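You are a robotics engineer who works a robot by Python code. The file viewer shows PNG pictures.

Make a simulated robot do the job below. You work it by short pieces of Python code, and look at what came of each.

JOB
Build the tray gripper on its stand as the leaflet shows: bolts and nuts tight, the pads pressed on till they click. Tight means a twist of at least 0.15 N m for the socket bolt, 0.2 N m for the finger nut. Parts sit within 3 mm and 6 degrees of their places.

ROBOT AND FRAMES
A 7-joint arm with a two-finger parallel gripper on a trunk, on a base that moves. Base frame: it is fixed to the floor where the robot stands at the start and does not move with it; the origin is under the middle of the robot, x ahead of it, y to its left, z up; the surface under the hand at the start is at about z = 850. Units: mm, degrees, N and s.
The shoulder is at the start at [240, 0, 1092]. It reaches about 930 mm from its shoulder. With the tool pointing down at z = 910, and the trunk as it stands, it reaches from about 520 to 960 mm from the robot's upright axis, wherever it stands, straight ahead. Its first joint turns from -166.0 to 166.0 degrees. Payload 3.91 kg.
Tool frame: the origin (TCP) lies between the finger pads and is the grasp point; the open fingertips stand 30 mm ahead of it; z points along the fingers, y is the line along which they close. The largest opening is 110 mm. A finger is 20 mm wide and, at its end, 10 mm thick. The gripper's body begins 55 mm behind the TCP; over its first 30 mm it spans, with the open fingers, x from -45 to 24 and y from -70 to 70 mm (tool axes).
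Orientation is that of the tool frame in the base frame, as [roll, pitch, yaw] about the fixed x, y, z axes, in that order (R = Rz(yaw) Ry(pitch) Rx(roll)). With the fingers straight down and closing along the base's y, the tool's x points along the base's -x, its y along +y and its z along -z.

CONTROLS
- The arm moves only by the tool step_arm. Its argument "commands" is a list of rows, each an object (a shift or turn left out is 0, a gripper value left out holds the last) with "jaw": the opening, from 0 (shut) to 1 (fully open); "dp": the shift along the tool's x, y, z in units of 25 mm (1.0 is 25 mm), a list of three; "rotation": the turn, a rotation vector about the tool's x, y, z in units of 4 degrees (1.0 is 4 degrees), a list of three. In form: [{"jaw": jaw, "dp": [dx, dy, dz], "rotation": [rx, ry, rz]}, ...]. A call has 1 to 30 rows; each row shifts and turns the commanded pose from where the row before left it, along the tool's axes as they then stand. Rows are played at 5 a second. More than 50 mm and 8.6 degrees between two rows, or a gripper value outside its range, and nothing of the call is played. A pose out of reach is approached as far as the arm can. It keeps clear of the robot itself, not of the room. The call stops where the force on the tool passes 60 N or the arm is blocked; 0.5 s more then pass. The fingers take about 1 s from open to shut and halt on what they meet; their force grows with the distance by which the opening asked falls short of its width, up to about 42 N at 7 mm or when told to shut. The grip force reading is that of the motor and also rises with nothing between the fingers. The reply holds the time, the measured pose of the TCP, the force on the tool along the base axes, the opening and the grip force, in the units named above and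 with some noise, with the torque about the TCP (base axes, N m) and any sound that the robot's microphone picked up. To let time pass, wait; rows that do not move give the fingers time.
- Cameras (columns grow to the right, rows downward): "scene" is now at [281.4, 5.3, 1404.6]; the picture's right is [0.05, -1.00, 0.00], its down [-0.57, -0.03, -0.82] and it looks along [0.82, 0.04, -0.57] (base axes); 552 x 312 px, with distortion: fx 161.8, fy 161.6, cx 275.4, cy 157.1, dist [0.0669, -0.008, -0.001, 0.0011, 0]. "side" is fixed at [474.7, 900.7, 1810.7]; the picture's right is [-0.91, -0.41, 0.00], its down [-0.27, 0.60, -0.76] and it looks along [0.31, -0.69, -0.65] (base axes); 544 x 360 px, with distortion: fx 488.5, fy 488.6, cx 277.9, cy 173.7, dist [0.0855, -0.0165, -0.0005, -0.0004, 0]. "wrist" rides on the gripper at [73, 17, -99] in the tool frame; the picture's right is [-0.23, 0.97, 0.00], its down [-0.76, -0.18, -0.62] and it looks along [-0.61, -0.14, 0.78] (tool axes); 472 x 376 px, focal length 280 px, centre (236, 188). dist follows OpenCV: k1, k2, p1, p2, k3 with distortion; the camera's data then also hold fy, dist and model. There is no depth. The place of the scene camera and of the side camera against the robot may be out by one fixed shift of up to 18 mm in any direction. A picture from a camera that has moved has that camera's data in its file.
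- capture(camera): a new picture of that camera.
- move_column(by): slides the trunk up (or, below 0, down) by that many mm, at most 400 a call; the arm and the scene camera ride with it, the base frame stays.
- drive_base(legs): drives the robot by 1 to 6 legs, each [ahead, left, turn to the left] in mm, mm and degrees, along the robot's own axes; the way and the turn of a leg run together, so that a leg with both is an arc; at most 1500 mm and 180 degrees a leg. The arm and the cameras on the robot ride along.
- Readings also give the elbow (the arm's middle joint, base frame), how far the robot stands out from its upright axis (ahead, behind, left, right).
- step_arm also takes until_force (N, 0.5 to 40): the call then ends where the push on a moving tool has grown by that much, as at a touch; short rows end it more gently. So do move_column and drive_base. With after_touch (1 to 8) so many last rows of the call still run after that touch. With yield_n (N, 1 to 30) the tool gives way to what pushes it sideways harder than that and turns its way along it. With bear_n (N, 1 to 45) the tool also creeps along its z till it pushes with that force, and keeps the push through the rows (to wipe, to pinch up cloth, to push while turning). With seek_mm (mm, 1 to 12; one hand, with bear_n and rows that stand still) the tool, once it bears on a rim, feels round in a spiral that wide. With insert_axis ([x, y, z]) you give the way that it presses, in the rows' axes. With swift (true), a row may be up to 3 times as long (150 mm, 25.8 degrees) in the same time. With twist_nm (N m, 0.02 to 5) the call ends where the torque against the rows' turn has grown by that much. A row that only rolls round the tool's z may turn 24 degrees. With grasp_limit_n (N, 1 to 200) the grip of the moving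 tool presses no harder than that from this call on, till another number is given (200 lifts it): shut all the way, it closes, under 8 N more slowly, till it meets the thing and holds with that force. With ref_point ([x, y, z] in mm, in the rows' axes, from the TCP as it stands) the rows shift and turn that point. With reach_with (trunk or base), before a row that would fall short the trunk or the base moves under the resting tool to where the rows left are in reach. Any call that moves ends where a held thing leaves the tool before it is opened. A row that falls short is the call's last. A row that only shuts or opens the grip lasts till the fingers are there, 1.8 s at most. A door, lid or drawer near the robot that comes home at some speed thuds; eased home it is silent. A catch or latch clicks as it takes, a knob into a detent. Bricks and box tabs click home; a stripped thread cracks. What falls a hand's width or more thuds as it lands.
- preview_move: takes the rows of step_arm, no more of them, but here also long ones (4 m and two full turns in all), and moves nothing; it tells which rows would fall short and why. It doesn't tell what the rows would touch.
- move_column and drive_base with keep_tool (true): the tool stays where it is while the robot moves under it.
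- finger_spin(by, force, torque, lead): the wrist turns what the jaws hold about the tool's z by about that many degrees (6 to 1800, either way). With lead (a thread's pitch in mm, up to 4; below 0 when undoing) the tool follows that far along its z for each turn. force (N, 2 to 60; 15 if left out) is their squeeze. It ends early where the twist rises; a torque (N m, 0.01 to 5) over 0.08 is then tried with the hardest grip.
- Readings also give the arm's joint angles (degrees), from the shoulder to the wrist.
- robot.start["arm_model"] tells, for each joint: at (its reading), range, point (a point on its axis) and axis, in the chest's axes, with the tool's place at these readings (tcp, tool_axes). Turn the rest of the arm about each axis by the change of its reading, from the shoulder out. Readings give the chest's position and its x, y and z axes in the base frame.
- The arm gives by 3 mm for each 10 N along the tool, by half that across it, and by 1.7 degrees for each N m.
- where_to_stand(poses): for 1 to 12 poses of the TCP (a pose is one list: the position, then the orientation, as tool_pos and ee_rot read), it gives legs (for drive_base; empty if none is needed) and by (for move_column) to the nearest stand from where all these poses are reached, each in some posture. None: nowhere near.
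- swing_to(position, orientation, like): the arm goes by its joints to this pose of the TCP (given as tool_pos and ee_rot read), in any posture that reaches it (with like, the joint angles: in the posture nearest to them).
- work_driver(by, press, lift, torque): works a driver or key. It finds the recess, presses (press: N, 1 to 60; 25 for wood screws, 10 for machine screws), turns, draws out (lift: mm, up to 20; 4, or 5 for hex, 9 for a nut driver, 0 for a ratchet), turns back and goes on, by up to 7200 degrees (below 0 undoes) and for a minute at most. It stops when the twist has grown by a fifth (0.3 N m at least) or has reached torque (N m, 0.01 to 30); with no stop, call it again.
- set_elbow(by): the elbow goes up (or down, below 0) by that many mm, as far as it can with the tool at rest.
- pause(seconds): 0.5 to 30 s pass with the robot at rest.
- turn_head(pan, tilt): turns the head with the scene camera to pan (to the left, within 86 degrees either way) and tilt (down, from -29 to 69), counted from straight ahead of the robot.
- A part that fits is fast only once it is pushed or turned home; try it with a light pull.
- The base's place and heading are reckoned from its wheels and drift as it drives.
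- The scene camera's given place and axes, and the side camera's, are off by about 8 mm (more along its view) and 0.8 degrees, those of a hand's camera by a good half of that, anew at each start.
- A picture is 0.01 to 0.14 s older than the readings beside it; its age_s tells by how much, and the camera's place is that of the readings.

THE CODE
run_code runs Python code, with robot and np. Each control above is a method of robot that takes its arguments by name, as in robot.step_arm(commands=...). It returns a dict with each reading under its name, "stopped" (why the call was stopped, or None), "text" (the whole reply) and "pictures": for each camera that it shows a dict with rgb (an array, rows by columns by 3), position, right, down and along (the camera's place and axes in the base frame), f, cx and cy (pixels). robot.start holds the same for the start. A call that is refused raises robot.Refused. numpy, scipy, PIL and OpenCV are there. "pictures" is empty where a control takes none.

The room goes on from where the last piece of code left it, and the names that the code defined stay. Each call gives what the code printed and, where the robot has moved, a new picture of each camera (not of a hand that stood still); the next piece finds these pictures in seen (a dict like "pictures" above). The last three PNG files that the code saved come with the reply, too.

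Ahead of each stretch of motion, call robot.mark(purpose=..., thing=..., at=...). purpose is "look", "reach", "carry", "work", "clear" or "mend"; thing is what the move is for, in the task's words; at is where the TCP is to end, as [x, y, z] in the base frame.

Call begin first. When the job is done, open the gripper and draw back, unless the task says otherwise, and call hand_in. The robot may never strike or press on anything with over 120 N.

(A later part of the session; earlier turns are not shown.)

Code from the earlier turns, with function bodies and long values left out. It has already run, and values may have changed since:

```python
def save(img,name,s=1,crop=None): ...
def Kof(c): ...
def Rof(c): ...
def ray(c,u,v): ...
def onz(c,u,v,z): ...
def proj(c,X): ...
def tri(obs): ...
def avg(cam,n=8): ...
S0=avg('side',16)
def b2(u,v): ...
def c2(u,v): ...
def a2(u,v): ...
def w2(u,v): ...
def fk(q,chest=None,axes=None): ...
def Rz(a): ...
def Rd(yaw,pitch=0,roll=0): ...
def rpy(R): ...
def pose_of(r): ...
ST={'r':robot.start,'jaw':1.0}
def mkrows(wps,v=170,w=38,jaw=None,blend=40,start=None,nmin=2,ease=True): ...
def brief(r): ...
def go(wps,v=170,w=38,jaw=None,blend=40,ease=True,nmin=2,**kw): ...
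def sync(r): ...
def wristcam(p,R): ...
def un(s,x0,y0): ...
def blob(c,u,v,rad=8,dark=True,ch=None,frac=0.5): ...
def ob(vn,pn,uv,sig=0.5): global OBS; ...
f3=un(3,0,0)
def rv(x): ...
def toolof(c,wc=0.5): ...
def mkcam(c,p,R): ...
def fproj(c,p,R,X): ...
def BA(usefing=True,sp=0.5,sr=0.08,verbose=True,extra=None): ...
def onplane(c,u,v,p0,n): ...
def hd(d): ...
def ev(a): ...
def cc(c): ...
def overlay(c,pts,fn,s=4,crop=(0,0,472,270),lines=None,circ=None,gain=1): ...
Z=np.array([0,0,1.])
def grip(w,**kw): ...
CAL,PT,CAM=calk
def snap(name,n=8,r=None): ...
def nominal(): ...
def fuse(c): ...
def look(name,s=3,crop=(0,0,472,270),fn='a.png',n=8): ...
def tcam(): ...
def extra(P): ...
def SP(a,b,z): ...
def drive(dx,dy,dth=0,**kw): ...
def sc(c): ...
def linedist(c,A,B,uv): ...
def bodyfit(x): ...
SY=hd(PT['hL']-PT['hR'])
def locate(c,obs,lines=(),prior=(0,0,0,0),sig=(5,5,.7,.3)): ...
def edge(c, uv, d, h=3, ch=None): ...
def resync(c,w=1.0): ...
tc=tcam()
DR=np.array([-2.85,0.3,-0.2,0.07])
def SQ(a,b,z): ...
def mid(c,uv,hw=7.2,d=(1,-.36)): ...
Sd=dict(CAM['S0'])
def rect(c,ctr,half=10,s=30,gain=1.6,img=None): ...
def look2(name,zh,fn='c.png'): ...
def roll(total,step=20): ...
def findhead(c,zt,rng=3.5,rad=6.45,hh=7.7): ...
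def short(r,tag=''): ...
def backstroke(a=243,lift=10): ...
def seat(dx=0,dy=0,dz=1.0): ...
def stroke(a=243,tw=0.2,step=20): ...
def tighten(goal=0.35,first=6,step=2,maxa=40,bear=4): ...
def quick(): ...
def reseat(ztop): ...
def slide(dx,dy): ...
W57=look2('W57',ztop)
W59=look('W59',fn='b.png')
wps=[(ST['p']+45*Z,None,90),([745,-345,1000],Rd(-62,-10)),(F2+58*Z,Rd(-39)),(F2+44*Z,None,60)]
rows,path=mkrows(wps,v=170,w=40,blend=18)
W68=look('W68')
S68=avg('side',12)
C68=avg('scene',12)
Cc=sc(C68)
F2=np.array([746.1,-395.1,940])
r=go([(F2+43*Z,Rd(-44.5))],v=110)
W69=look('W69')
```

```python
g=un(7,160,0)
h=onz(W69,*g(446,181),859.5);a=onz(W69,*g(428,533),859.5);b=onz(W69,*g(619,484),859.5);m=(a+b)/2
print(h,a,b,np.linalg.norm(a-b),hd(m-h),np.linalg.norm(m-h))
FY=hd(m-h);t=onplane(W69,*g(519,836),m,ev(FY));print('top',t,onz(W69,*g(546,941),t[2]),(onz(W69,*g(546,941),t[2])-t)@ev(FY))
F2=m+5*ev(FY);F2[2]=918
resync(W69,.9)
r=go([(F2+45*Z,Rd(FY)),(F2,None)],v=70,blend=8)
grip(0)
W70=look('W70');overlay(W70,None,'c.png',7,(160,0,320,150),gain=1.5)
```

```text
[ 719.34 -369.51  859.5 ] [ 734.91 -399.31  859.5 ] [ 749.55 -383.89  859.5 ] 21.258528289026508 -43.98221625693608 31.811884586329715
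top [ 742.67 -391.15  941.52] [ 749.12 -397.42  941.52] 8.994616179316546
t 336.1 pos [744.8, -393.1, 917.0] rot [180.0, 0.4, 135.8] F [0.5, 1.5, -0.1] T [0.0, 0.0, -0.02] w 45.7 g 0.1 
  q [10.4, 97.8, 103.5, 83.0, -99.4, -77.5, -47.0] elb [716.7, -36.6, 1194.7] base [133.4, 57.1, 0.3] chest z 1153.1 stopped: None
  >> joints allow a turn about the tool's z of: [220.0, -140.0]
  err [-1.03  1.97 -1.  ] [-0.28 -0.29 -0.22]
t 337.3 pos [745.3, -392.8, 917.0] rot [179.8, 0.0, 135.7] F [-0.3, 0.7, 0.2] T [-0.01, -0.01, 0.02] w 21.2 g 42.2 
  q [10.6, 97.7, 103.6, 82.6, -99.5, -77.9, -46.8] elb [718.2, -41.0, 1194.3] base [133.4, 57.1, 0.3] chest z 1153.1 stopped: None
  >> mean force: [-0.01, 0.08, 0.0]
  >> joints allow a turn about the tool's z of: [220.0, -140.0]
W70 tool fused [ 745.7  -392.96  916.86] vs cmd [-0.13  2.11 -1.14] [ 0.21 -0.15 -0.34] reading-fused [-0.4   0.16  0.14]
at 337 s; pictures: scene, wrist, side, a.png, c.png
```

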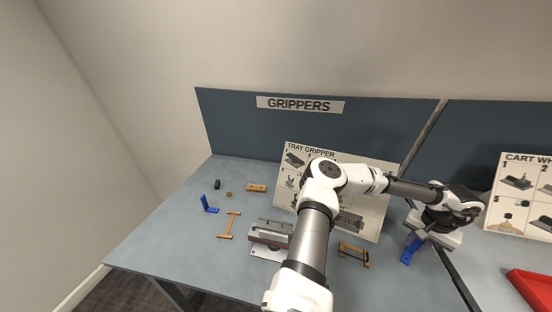

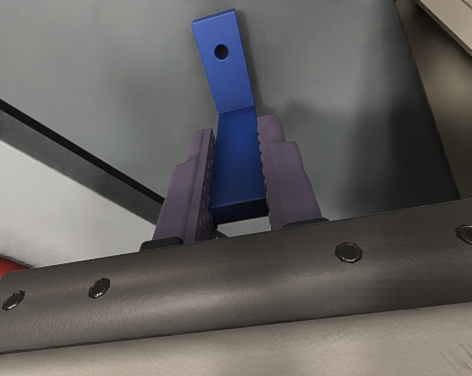

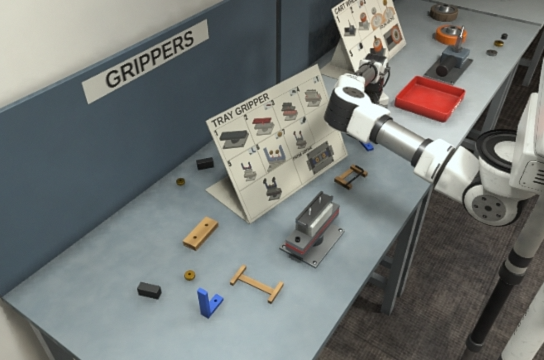

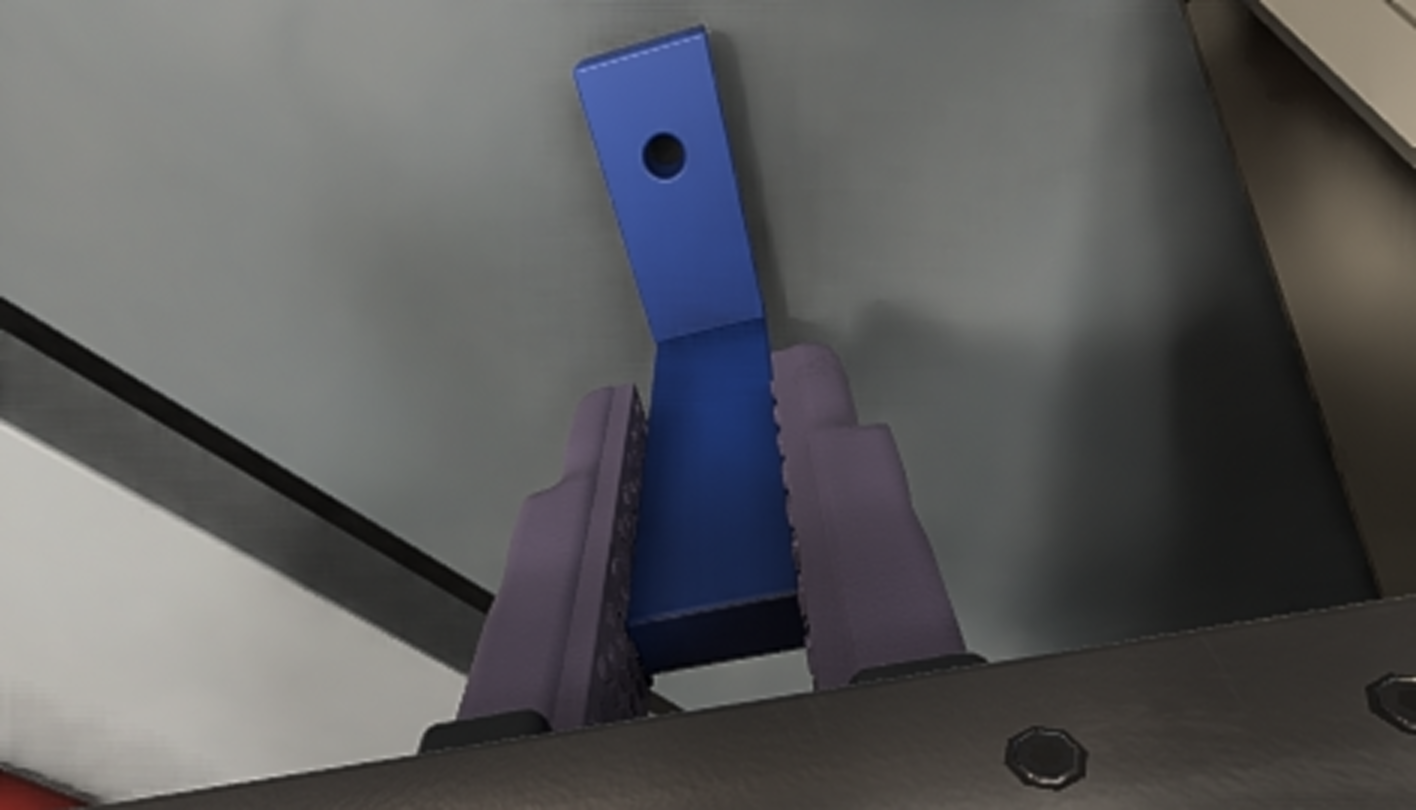

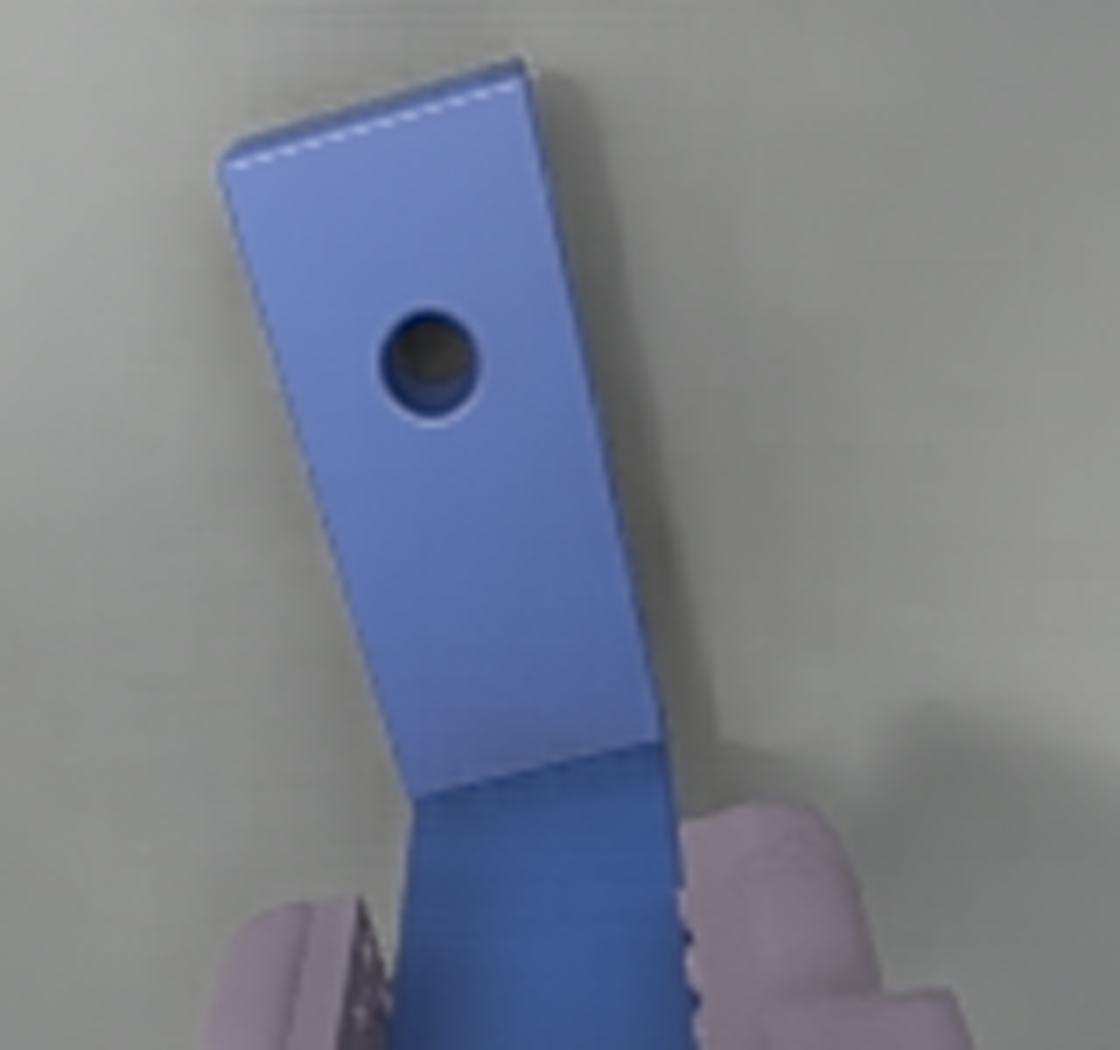

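```python
FH=W70['R'].T@(onz(W70,*g(430,364),859.3)-W70['p']);FM=W70['R'].T@((onz(W70,*g(412,801),859.3)+onz(W70,*g(660,741),859.3))/2-W70['p']);print(FH,FM)
resync(W70,.8)
RF=Rd(SY+DR[3]-180);STUD_R=SQ(-24,-0.7,989.5);STUD_L=SQ(24,-0.7,989.5)
pF=STUD_R+14*Z-RF@FH
robot.mark(purpose='carry',thing='blue finger',at=[float(pF[0]),float(pF[1]),1032])
wps=[(ST['p']+40*Z,None,90),([722,-250,1050],Rd(-70)),(pF-60*ev(SY)+10*Z,RF),(pF-21*ev(SY)+2*Z,None,70)]
r=go(wps,v=170,w=40,blend=20)
W71=look('W71');overlay(W71,[STUD_R],'c.png',7,(140,0,300,150),gain=1.5)
```

```text
[36.2  -0.46 57.58] [ 4.25 -0.09 57.56]
t 341.4 pos [722.7, -5.4, 1062.4] rot [180.0, -0.1, 79.9] F [-0.2, -0.1, -0.8] T [-0.02, 0.01, -0.03] w 21.2 g 41.9 
  q [-55.9, 101.0, 75.3, 128.8, -107.7, -94.3, 25.3] elb [598.5, 329.4, 1232.7] base [133.4, 57.1, 0.3] chest z 1153.0 stopped: None
  >> joints allow a turn about the tool's z of: [150.0, -200.0]
  err [-2.18  0.05 -0.68] [ 0.1  -0.02 -0.03]
W71 tool fused [ 722.34   -5.55 1062.34] vs cmd [-2.54 -0.11 -0.74] [ 0.12 -0.06 -0.01] reading-fused [0.36 0.15 0.06]
at 341 s; pictures: scene, wrist, side, a.png, c.png
```

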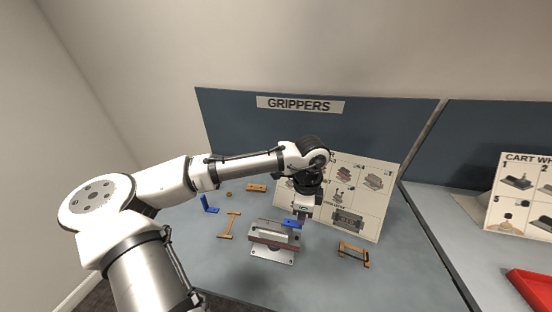

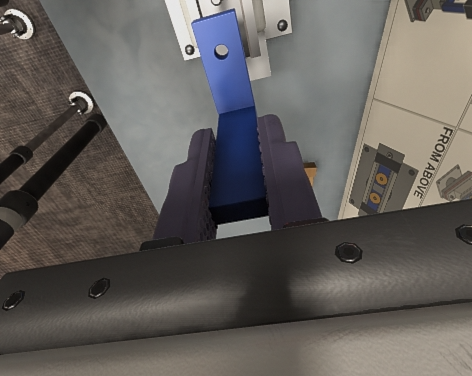

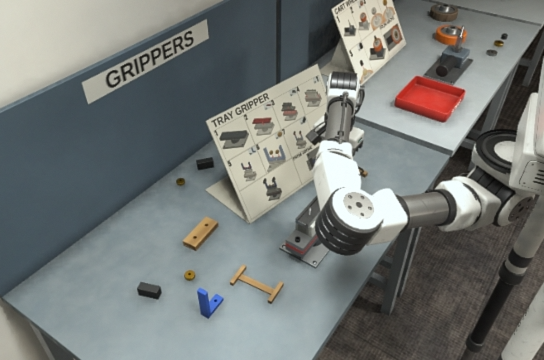

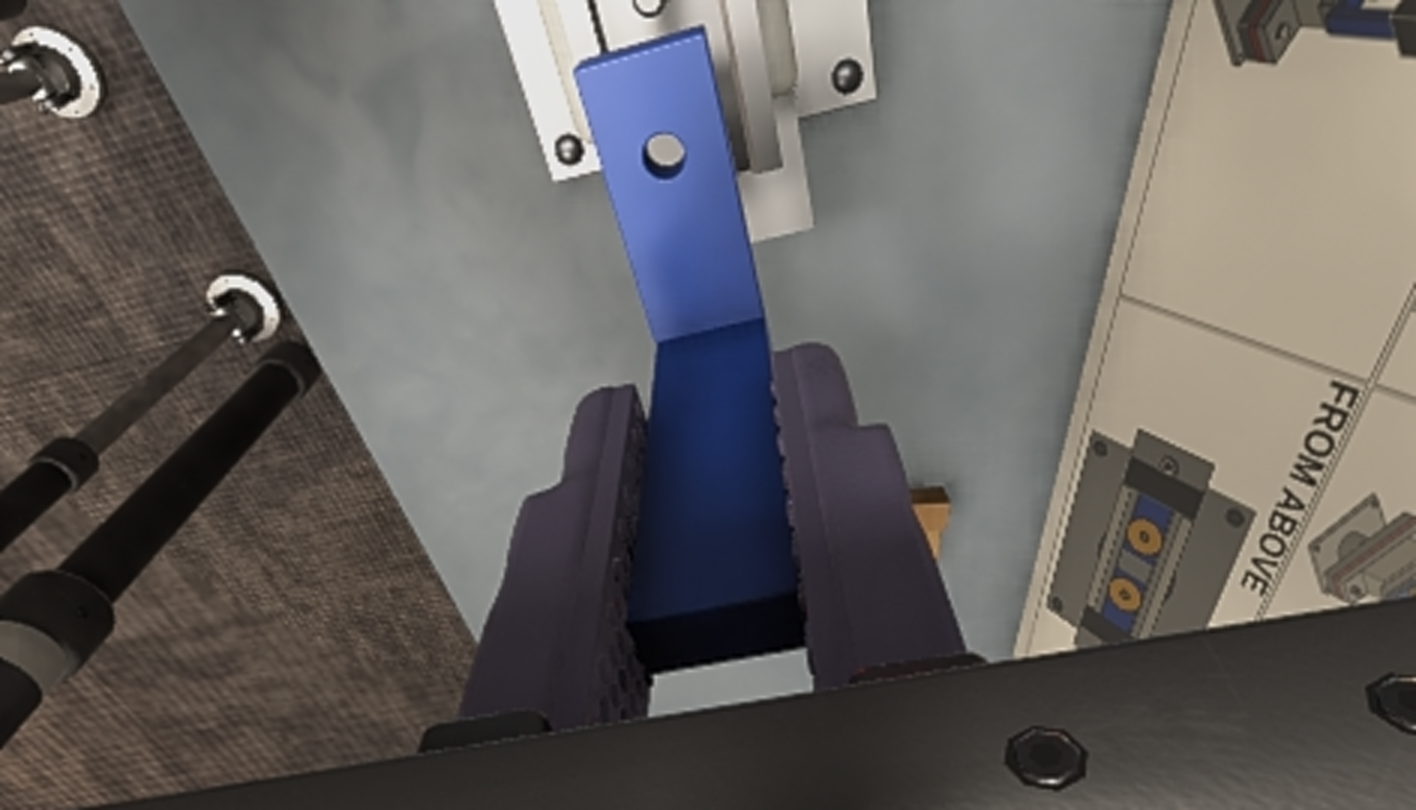

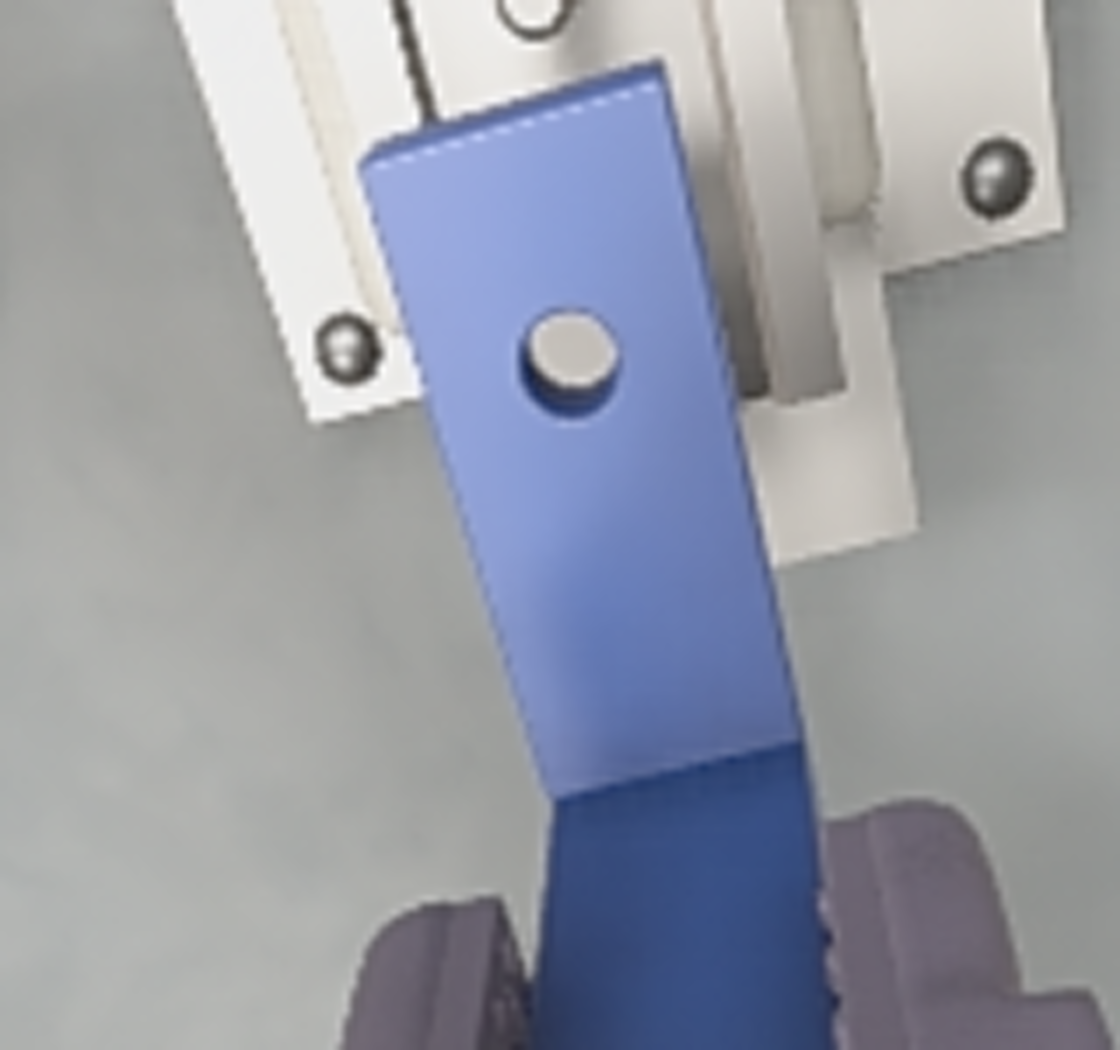

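```python
g=un(7,140,0)
s=onz(W71,*g(533,-2),988.5);print(s,STUD_R)
d=s-(W71['p']+W71['R']@FH);print(d)
r=go([(ST['p']+[d[0],d[1],-4],None)],v=45)
W72=look('W72')
hb=W72['p']+W72['R']@(FH+[0,0,8.2]);st=hb.copy();st[2]=989.5;print(hb)
overlay(W72,[st],'c.png',20,(200,30,245,75),gain=1.5,circ=[(st,2)])
```

```text
[734.07  50.53 988.5 ] [734.46  50.94 989.5 ]
[  5.79  20.24 -16.34]
t 342.7 pos [728.3, 14.4, 1059.3] rot [180.0, -0.1, 80.0] F [-0.2, 0.0, -0.4] T [0.0, 0.0, -0.03] w 21.2 g 41.6 
  q [-58.7, 99.7, 75.5, 128.5, -106.6, -95.1, 28.4] elb [582.6, 341.2, 1222.7] base [133.4, 57.1, 0.3] chest z 1153.0 stopped: None
  >> joints allow a turn about the tool's z of: [140.0, -210.0]
  err [-2.37 -0.39  0.22] [ 0.1  -0.02  0.07]
W72 tool fused [ 728.25   13.46 1059.04] vs cmd [-2.42 -1.32 -0.04] [ 0.08 -0.06  0.05] reading-fused [0.05 0.94 0.26]
[734.16  49.28 993.32]
at 343 s; pictures: scene, wrist, side, a.png, c.png
```

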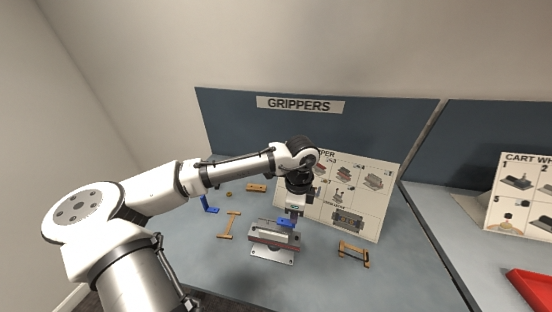

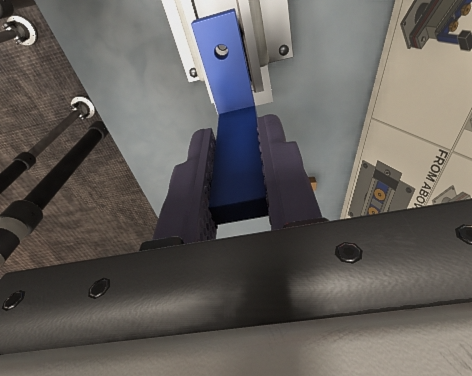

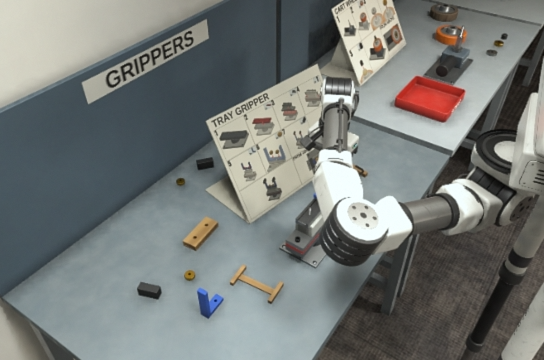

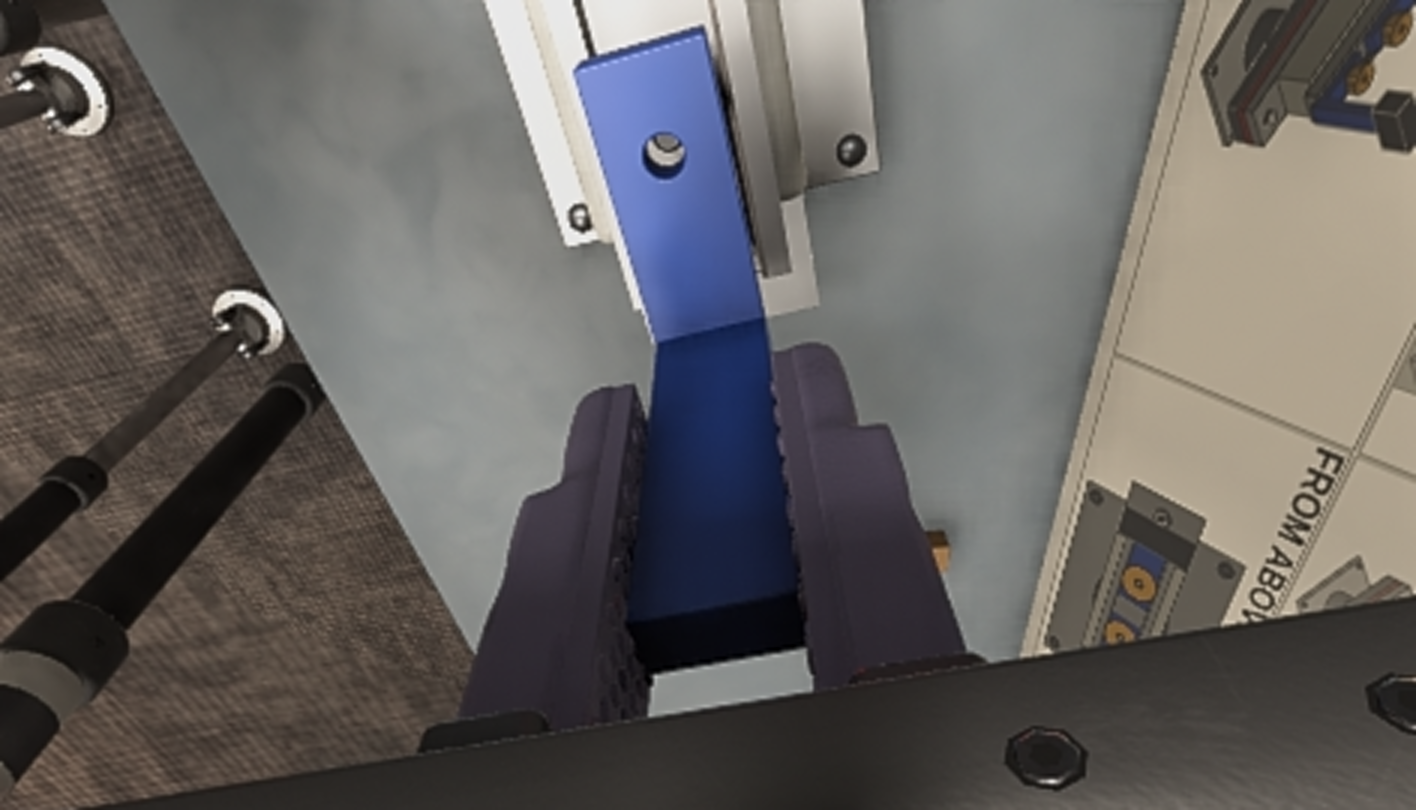

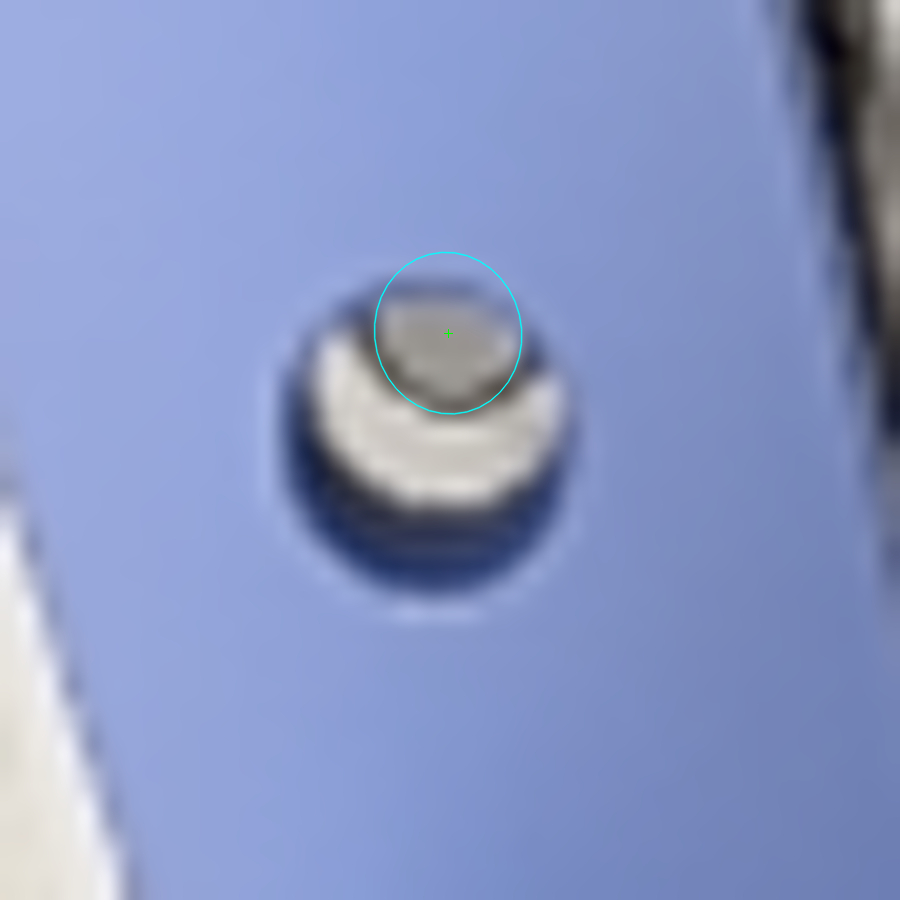

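```python
p=ST['p']+0.3*ev(SY)
r=go([(p-[0,0,2],None),(p-[0,0,32],None)],v=18,blend=1,until_force=9)
W73=look('W73');overlay(W73,None,'c.png',7,(140,0,300,150),gain=1.3)
```

```text
t 345.3 pos [727.4, 14.3, 1036.4] rot [179.9, -0.1, 80.0] F [0.1, 0.6, 0.1] T [0.02, 0.0, 0.03] w 21.2 g 42.3 
  q [-58.8, 98.2, 78.8, 129.7, -103.4, -93.3, 28.1] elb [582.1, 344.5, 1211.2] base [133.4, 57.1, 0.3] chest z 1153.3 stopped: stopped in row 10: the force on the tool changed by as much as was asked; the commanded pose now lies on the row's line, as far along as the tool got
  >> joints allow a turn about the tool's z of: [140.0, -210.0]
  >> stopped in row 10: the force on the tool changed by as much as was asked; the commanded pose now lies on the row's line, as far along as the tool got
  err [-3.32 -0.78  9.32] [ 0.08 -0.12  0.07]
W73 tool fused [ 727.94   13.87 1036.14] vs cmd [ 0.54 -0.43 -0.26] [-0.02 -0.04  0.02] reading-fused [-0.54  0.43  0.26]
at 345 s; pictures: scene, wrist, side, a.png, c.png
```

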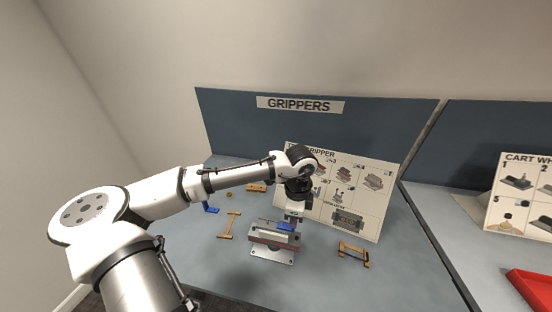

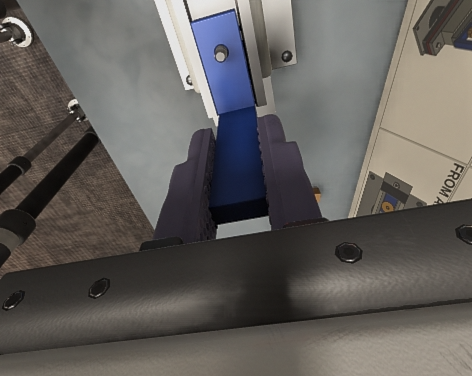

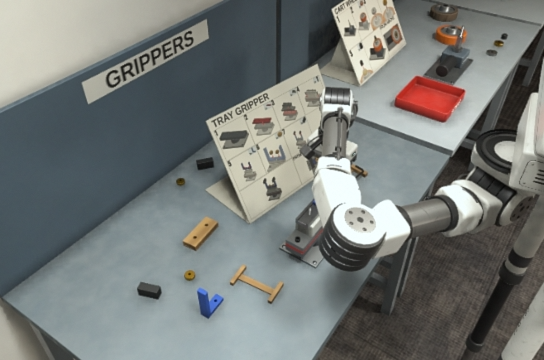

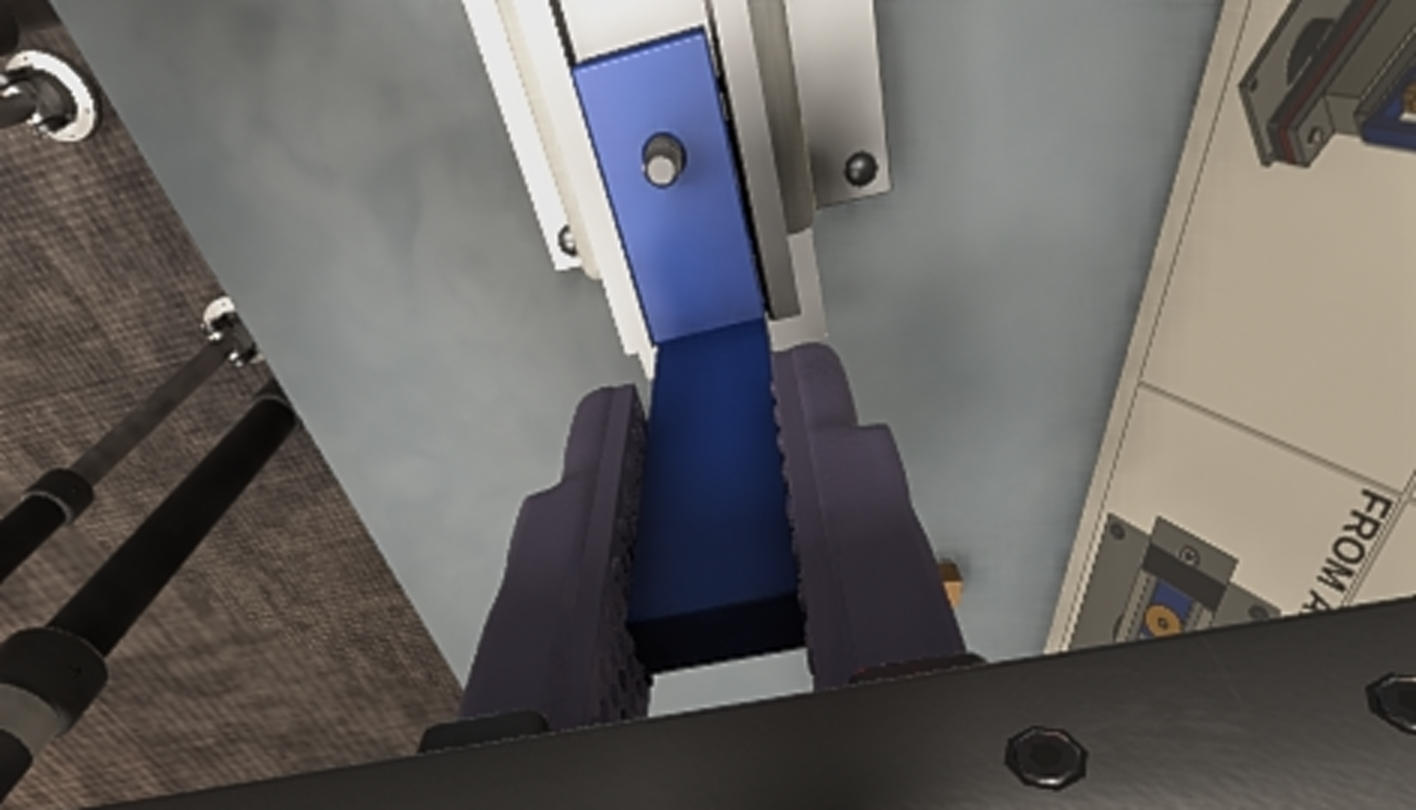

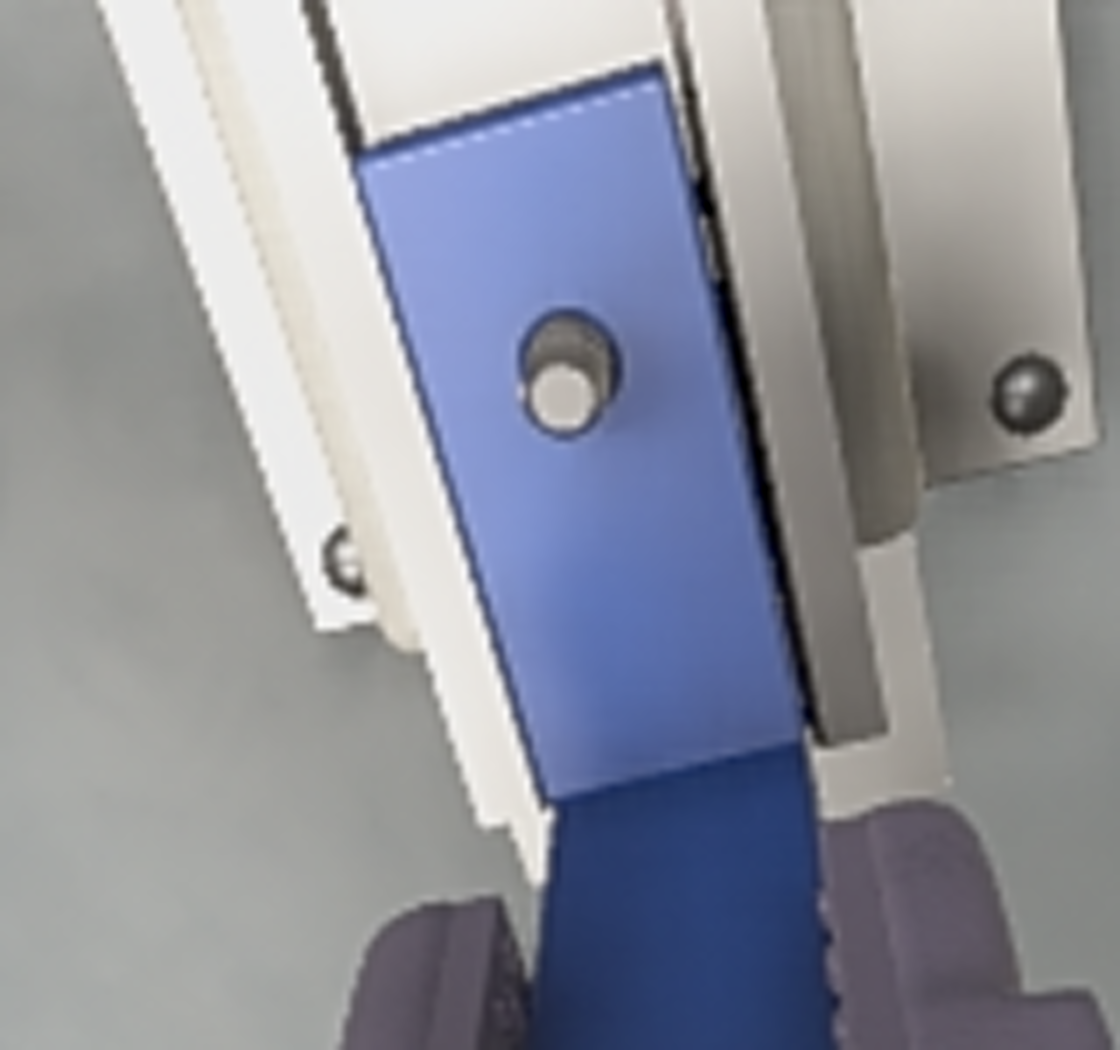

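```python
b=onplane(tc,*f3(669,359),np.array([27.9,0,0]),np.array([1.,0,0]));print('floor by stud base',b,961.8-b[2])
print('stud top in tool now',onplane(tc,*g(563,397),FH,np.array([1.,0,0])))
overlay(W59,[SQ(24,-.7,z) for z in (966,968,970)]+[SQ(24,2.3,z) for z in (966,968,970)]+[SQ(24,-.7,989.5)],'a.png',12,(365,125,465,200),gain=1.3,lines=[[SQ(20,-12.2,971),SQ(60,-12.2,971),SQ(60,-18.7,971),SQ(20,-18.7,971)],[SQ(20,10.8,971),SQ(60,10.8,971),SQ(60,17.3,971),SQ(20,17.3,971)]])
overlay(W57,None,'b.png',12,(260,100,340,200),gain=1.5)
```

```text
floor by stud base [27.9   0.59 -5.26] 967.0624920982176
stud top in tool now [36.2  -0.57 48.33]
at 345 s; pictures: a.png, b.png
```

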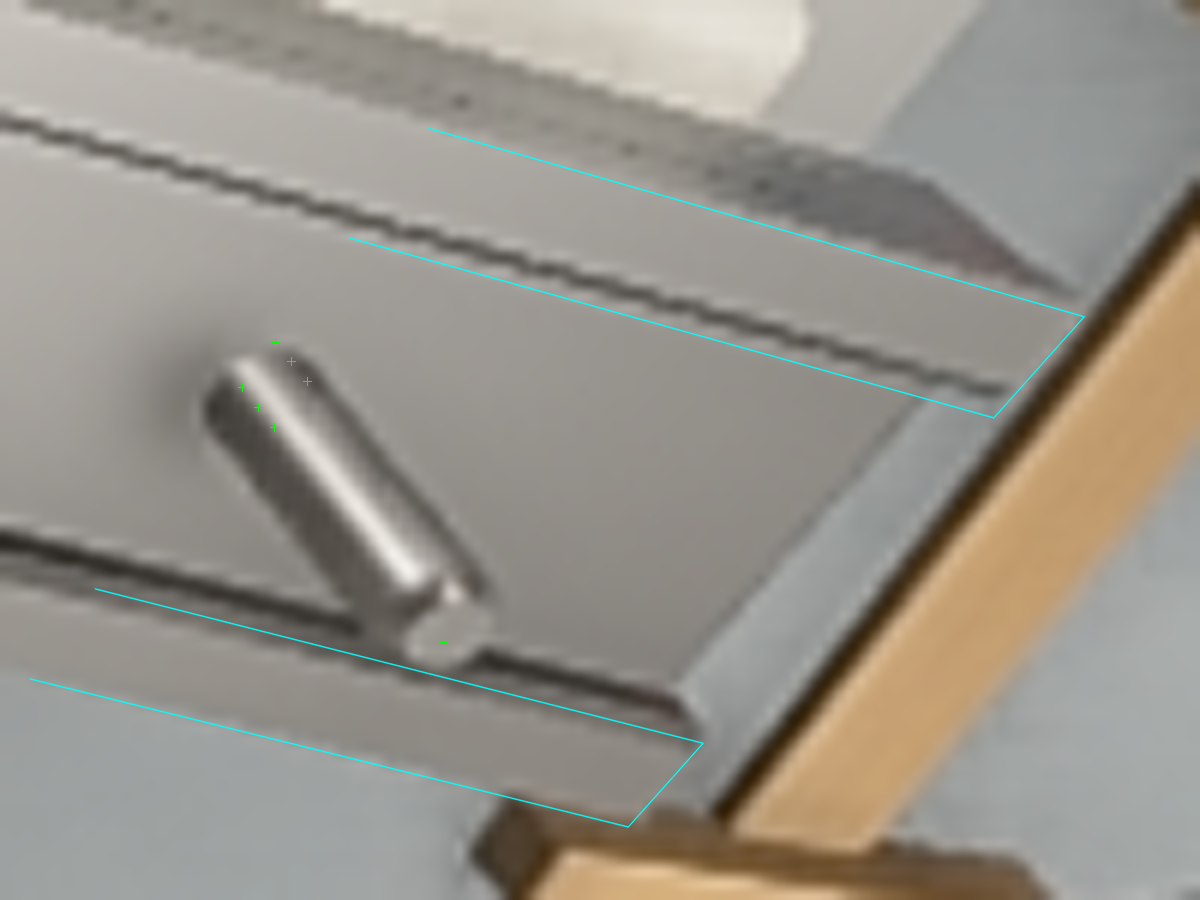

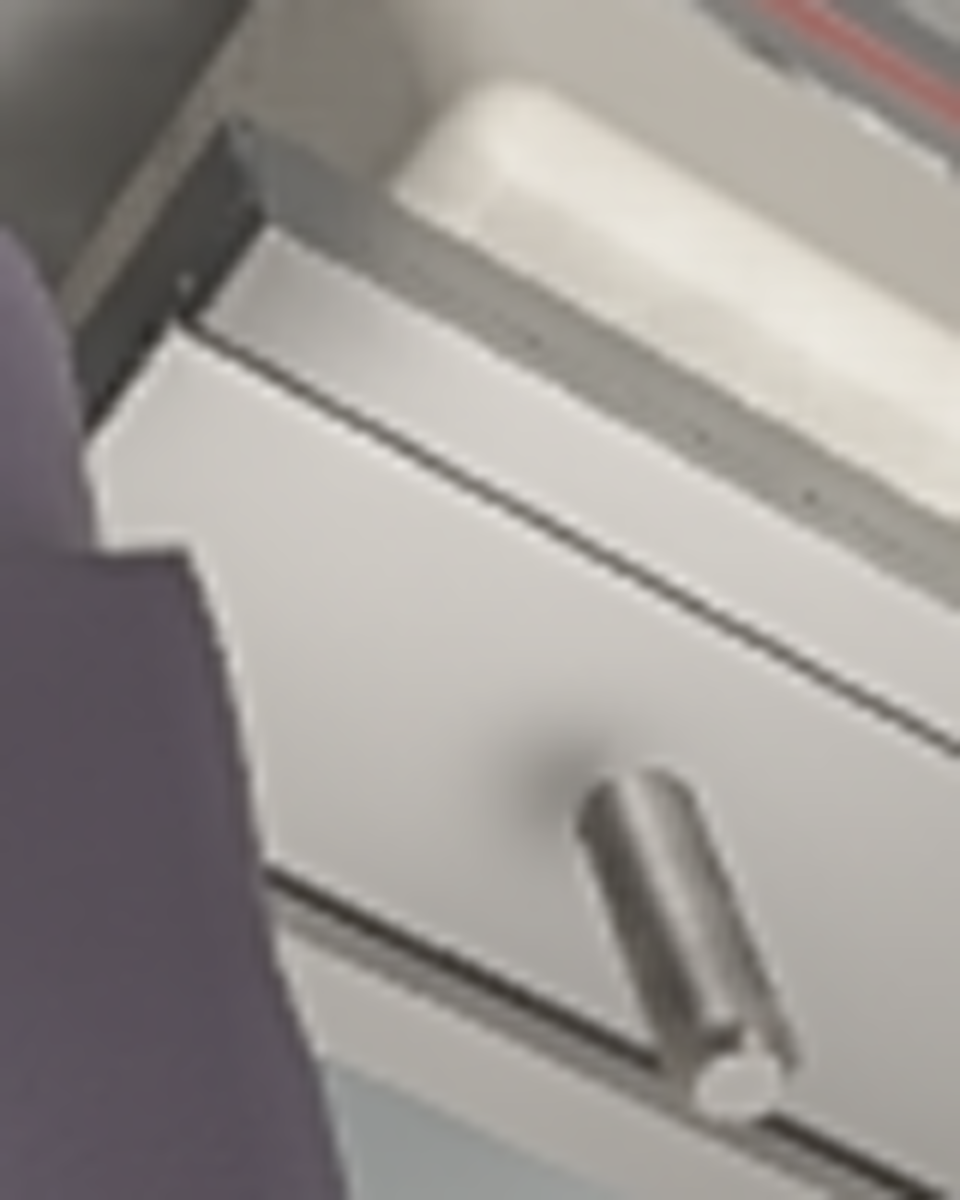

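```python
import inspect
print(ST['p'], ST['R'])
W74 = look('W74')
print(W74['p'])
```

```text
[ 727.4   14.3 1036.4] [[ 0.17  0.98  0.  ]
 [ 0.98 -0.17  0.  ]
 [ 0.    0.   -1.  ]]
W74 tool fused [ 727.94   13.87 1036.14] vs cmd [ 0.54 -0.43 -0.26] [-0.02 -0.04  0.02] reading-fused [-0.54  0.43  0.26]
[ 727.94   13.87 1036.14]
at 345 s; pictures: a.png
```

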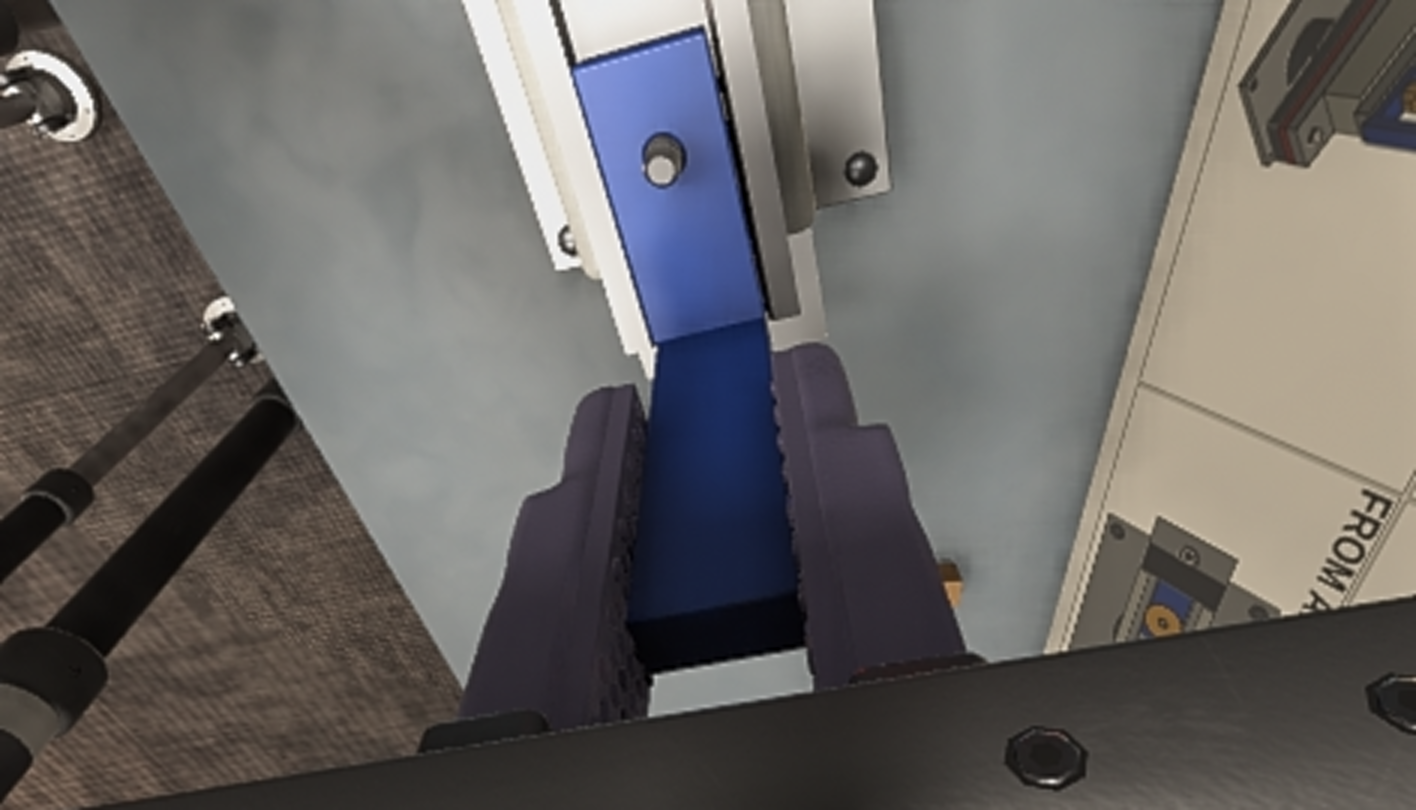

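```python
robot.mark(purpose='carry',thing='right finger into the rail channel',at=[728.6,14,1033])
rows=[{'dp':[0,0.3/25,0]}]*4+[{'dp':[0,0,0]}]*3
r=short(robot.step_arm(commands=rows,bear_n=8),'seat')
print(r['text'])
W75=look('W75',s=6,crop=(140,0,330,160))
```

```text
seat t 346.9 [728.9, 14.7, 1036.0] yaw -100.0 F [-2.5, 0.0, 5.3] T [0.0, 0.1, 0.03] w 21.2 q67 [-93.4, 28.2] elbz 1208.7  
t: 346.9
tool_pos: [728.9, 14.7, 1036.0]
ee_rot: [-179.9, -0.1, 80.0]
contact_force: [-2.5, 0.0, 5.3]
mean force: [-1.85, -0.07, 7.58]
ft_torque: [0.0, 0.1, 0.03]
width: 21.2
grip_force: 42.3
joint angles: [-58.6, 98.2, 78.9, 129.4, -103.5, -93.4, 28.2]
elbow: [585.3, 344.3, 1208.7]
joints allow a turn about the tool's z of: [140.0, -210.0]
trunk travel left (down, up): [-669.0, 14.0]
robot x, y, heading: [133.4, 57.1, 0.3]
stands out: [657.0, 340.0, 348.0, 340.0]
chest position: [270.6, 57.9, 1153.4]
chest axes: [[1.0, 0.0029, 0.0006], [-0.0029, 1.0, 0.0], [-0.0006, 0.0, 1.0]]
head pan, tilt: [2.7, 34.9]
W75 tool fused [ 728.97   13.69 1036.05] vs cmd [ 0.07 -1.01  0.05] [-0.01 -0.05 -0.03] reading-fused [-0.07  1.01 -0.05]
at 347 s; pictures: scene, wrist, side, a.png
```

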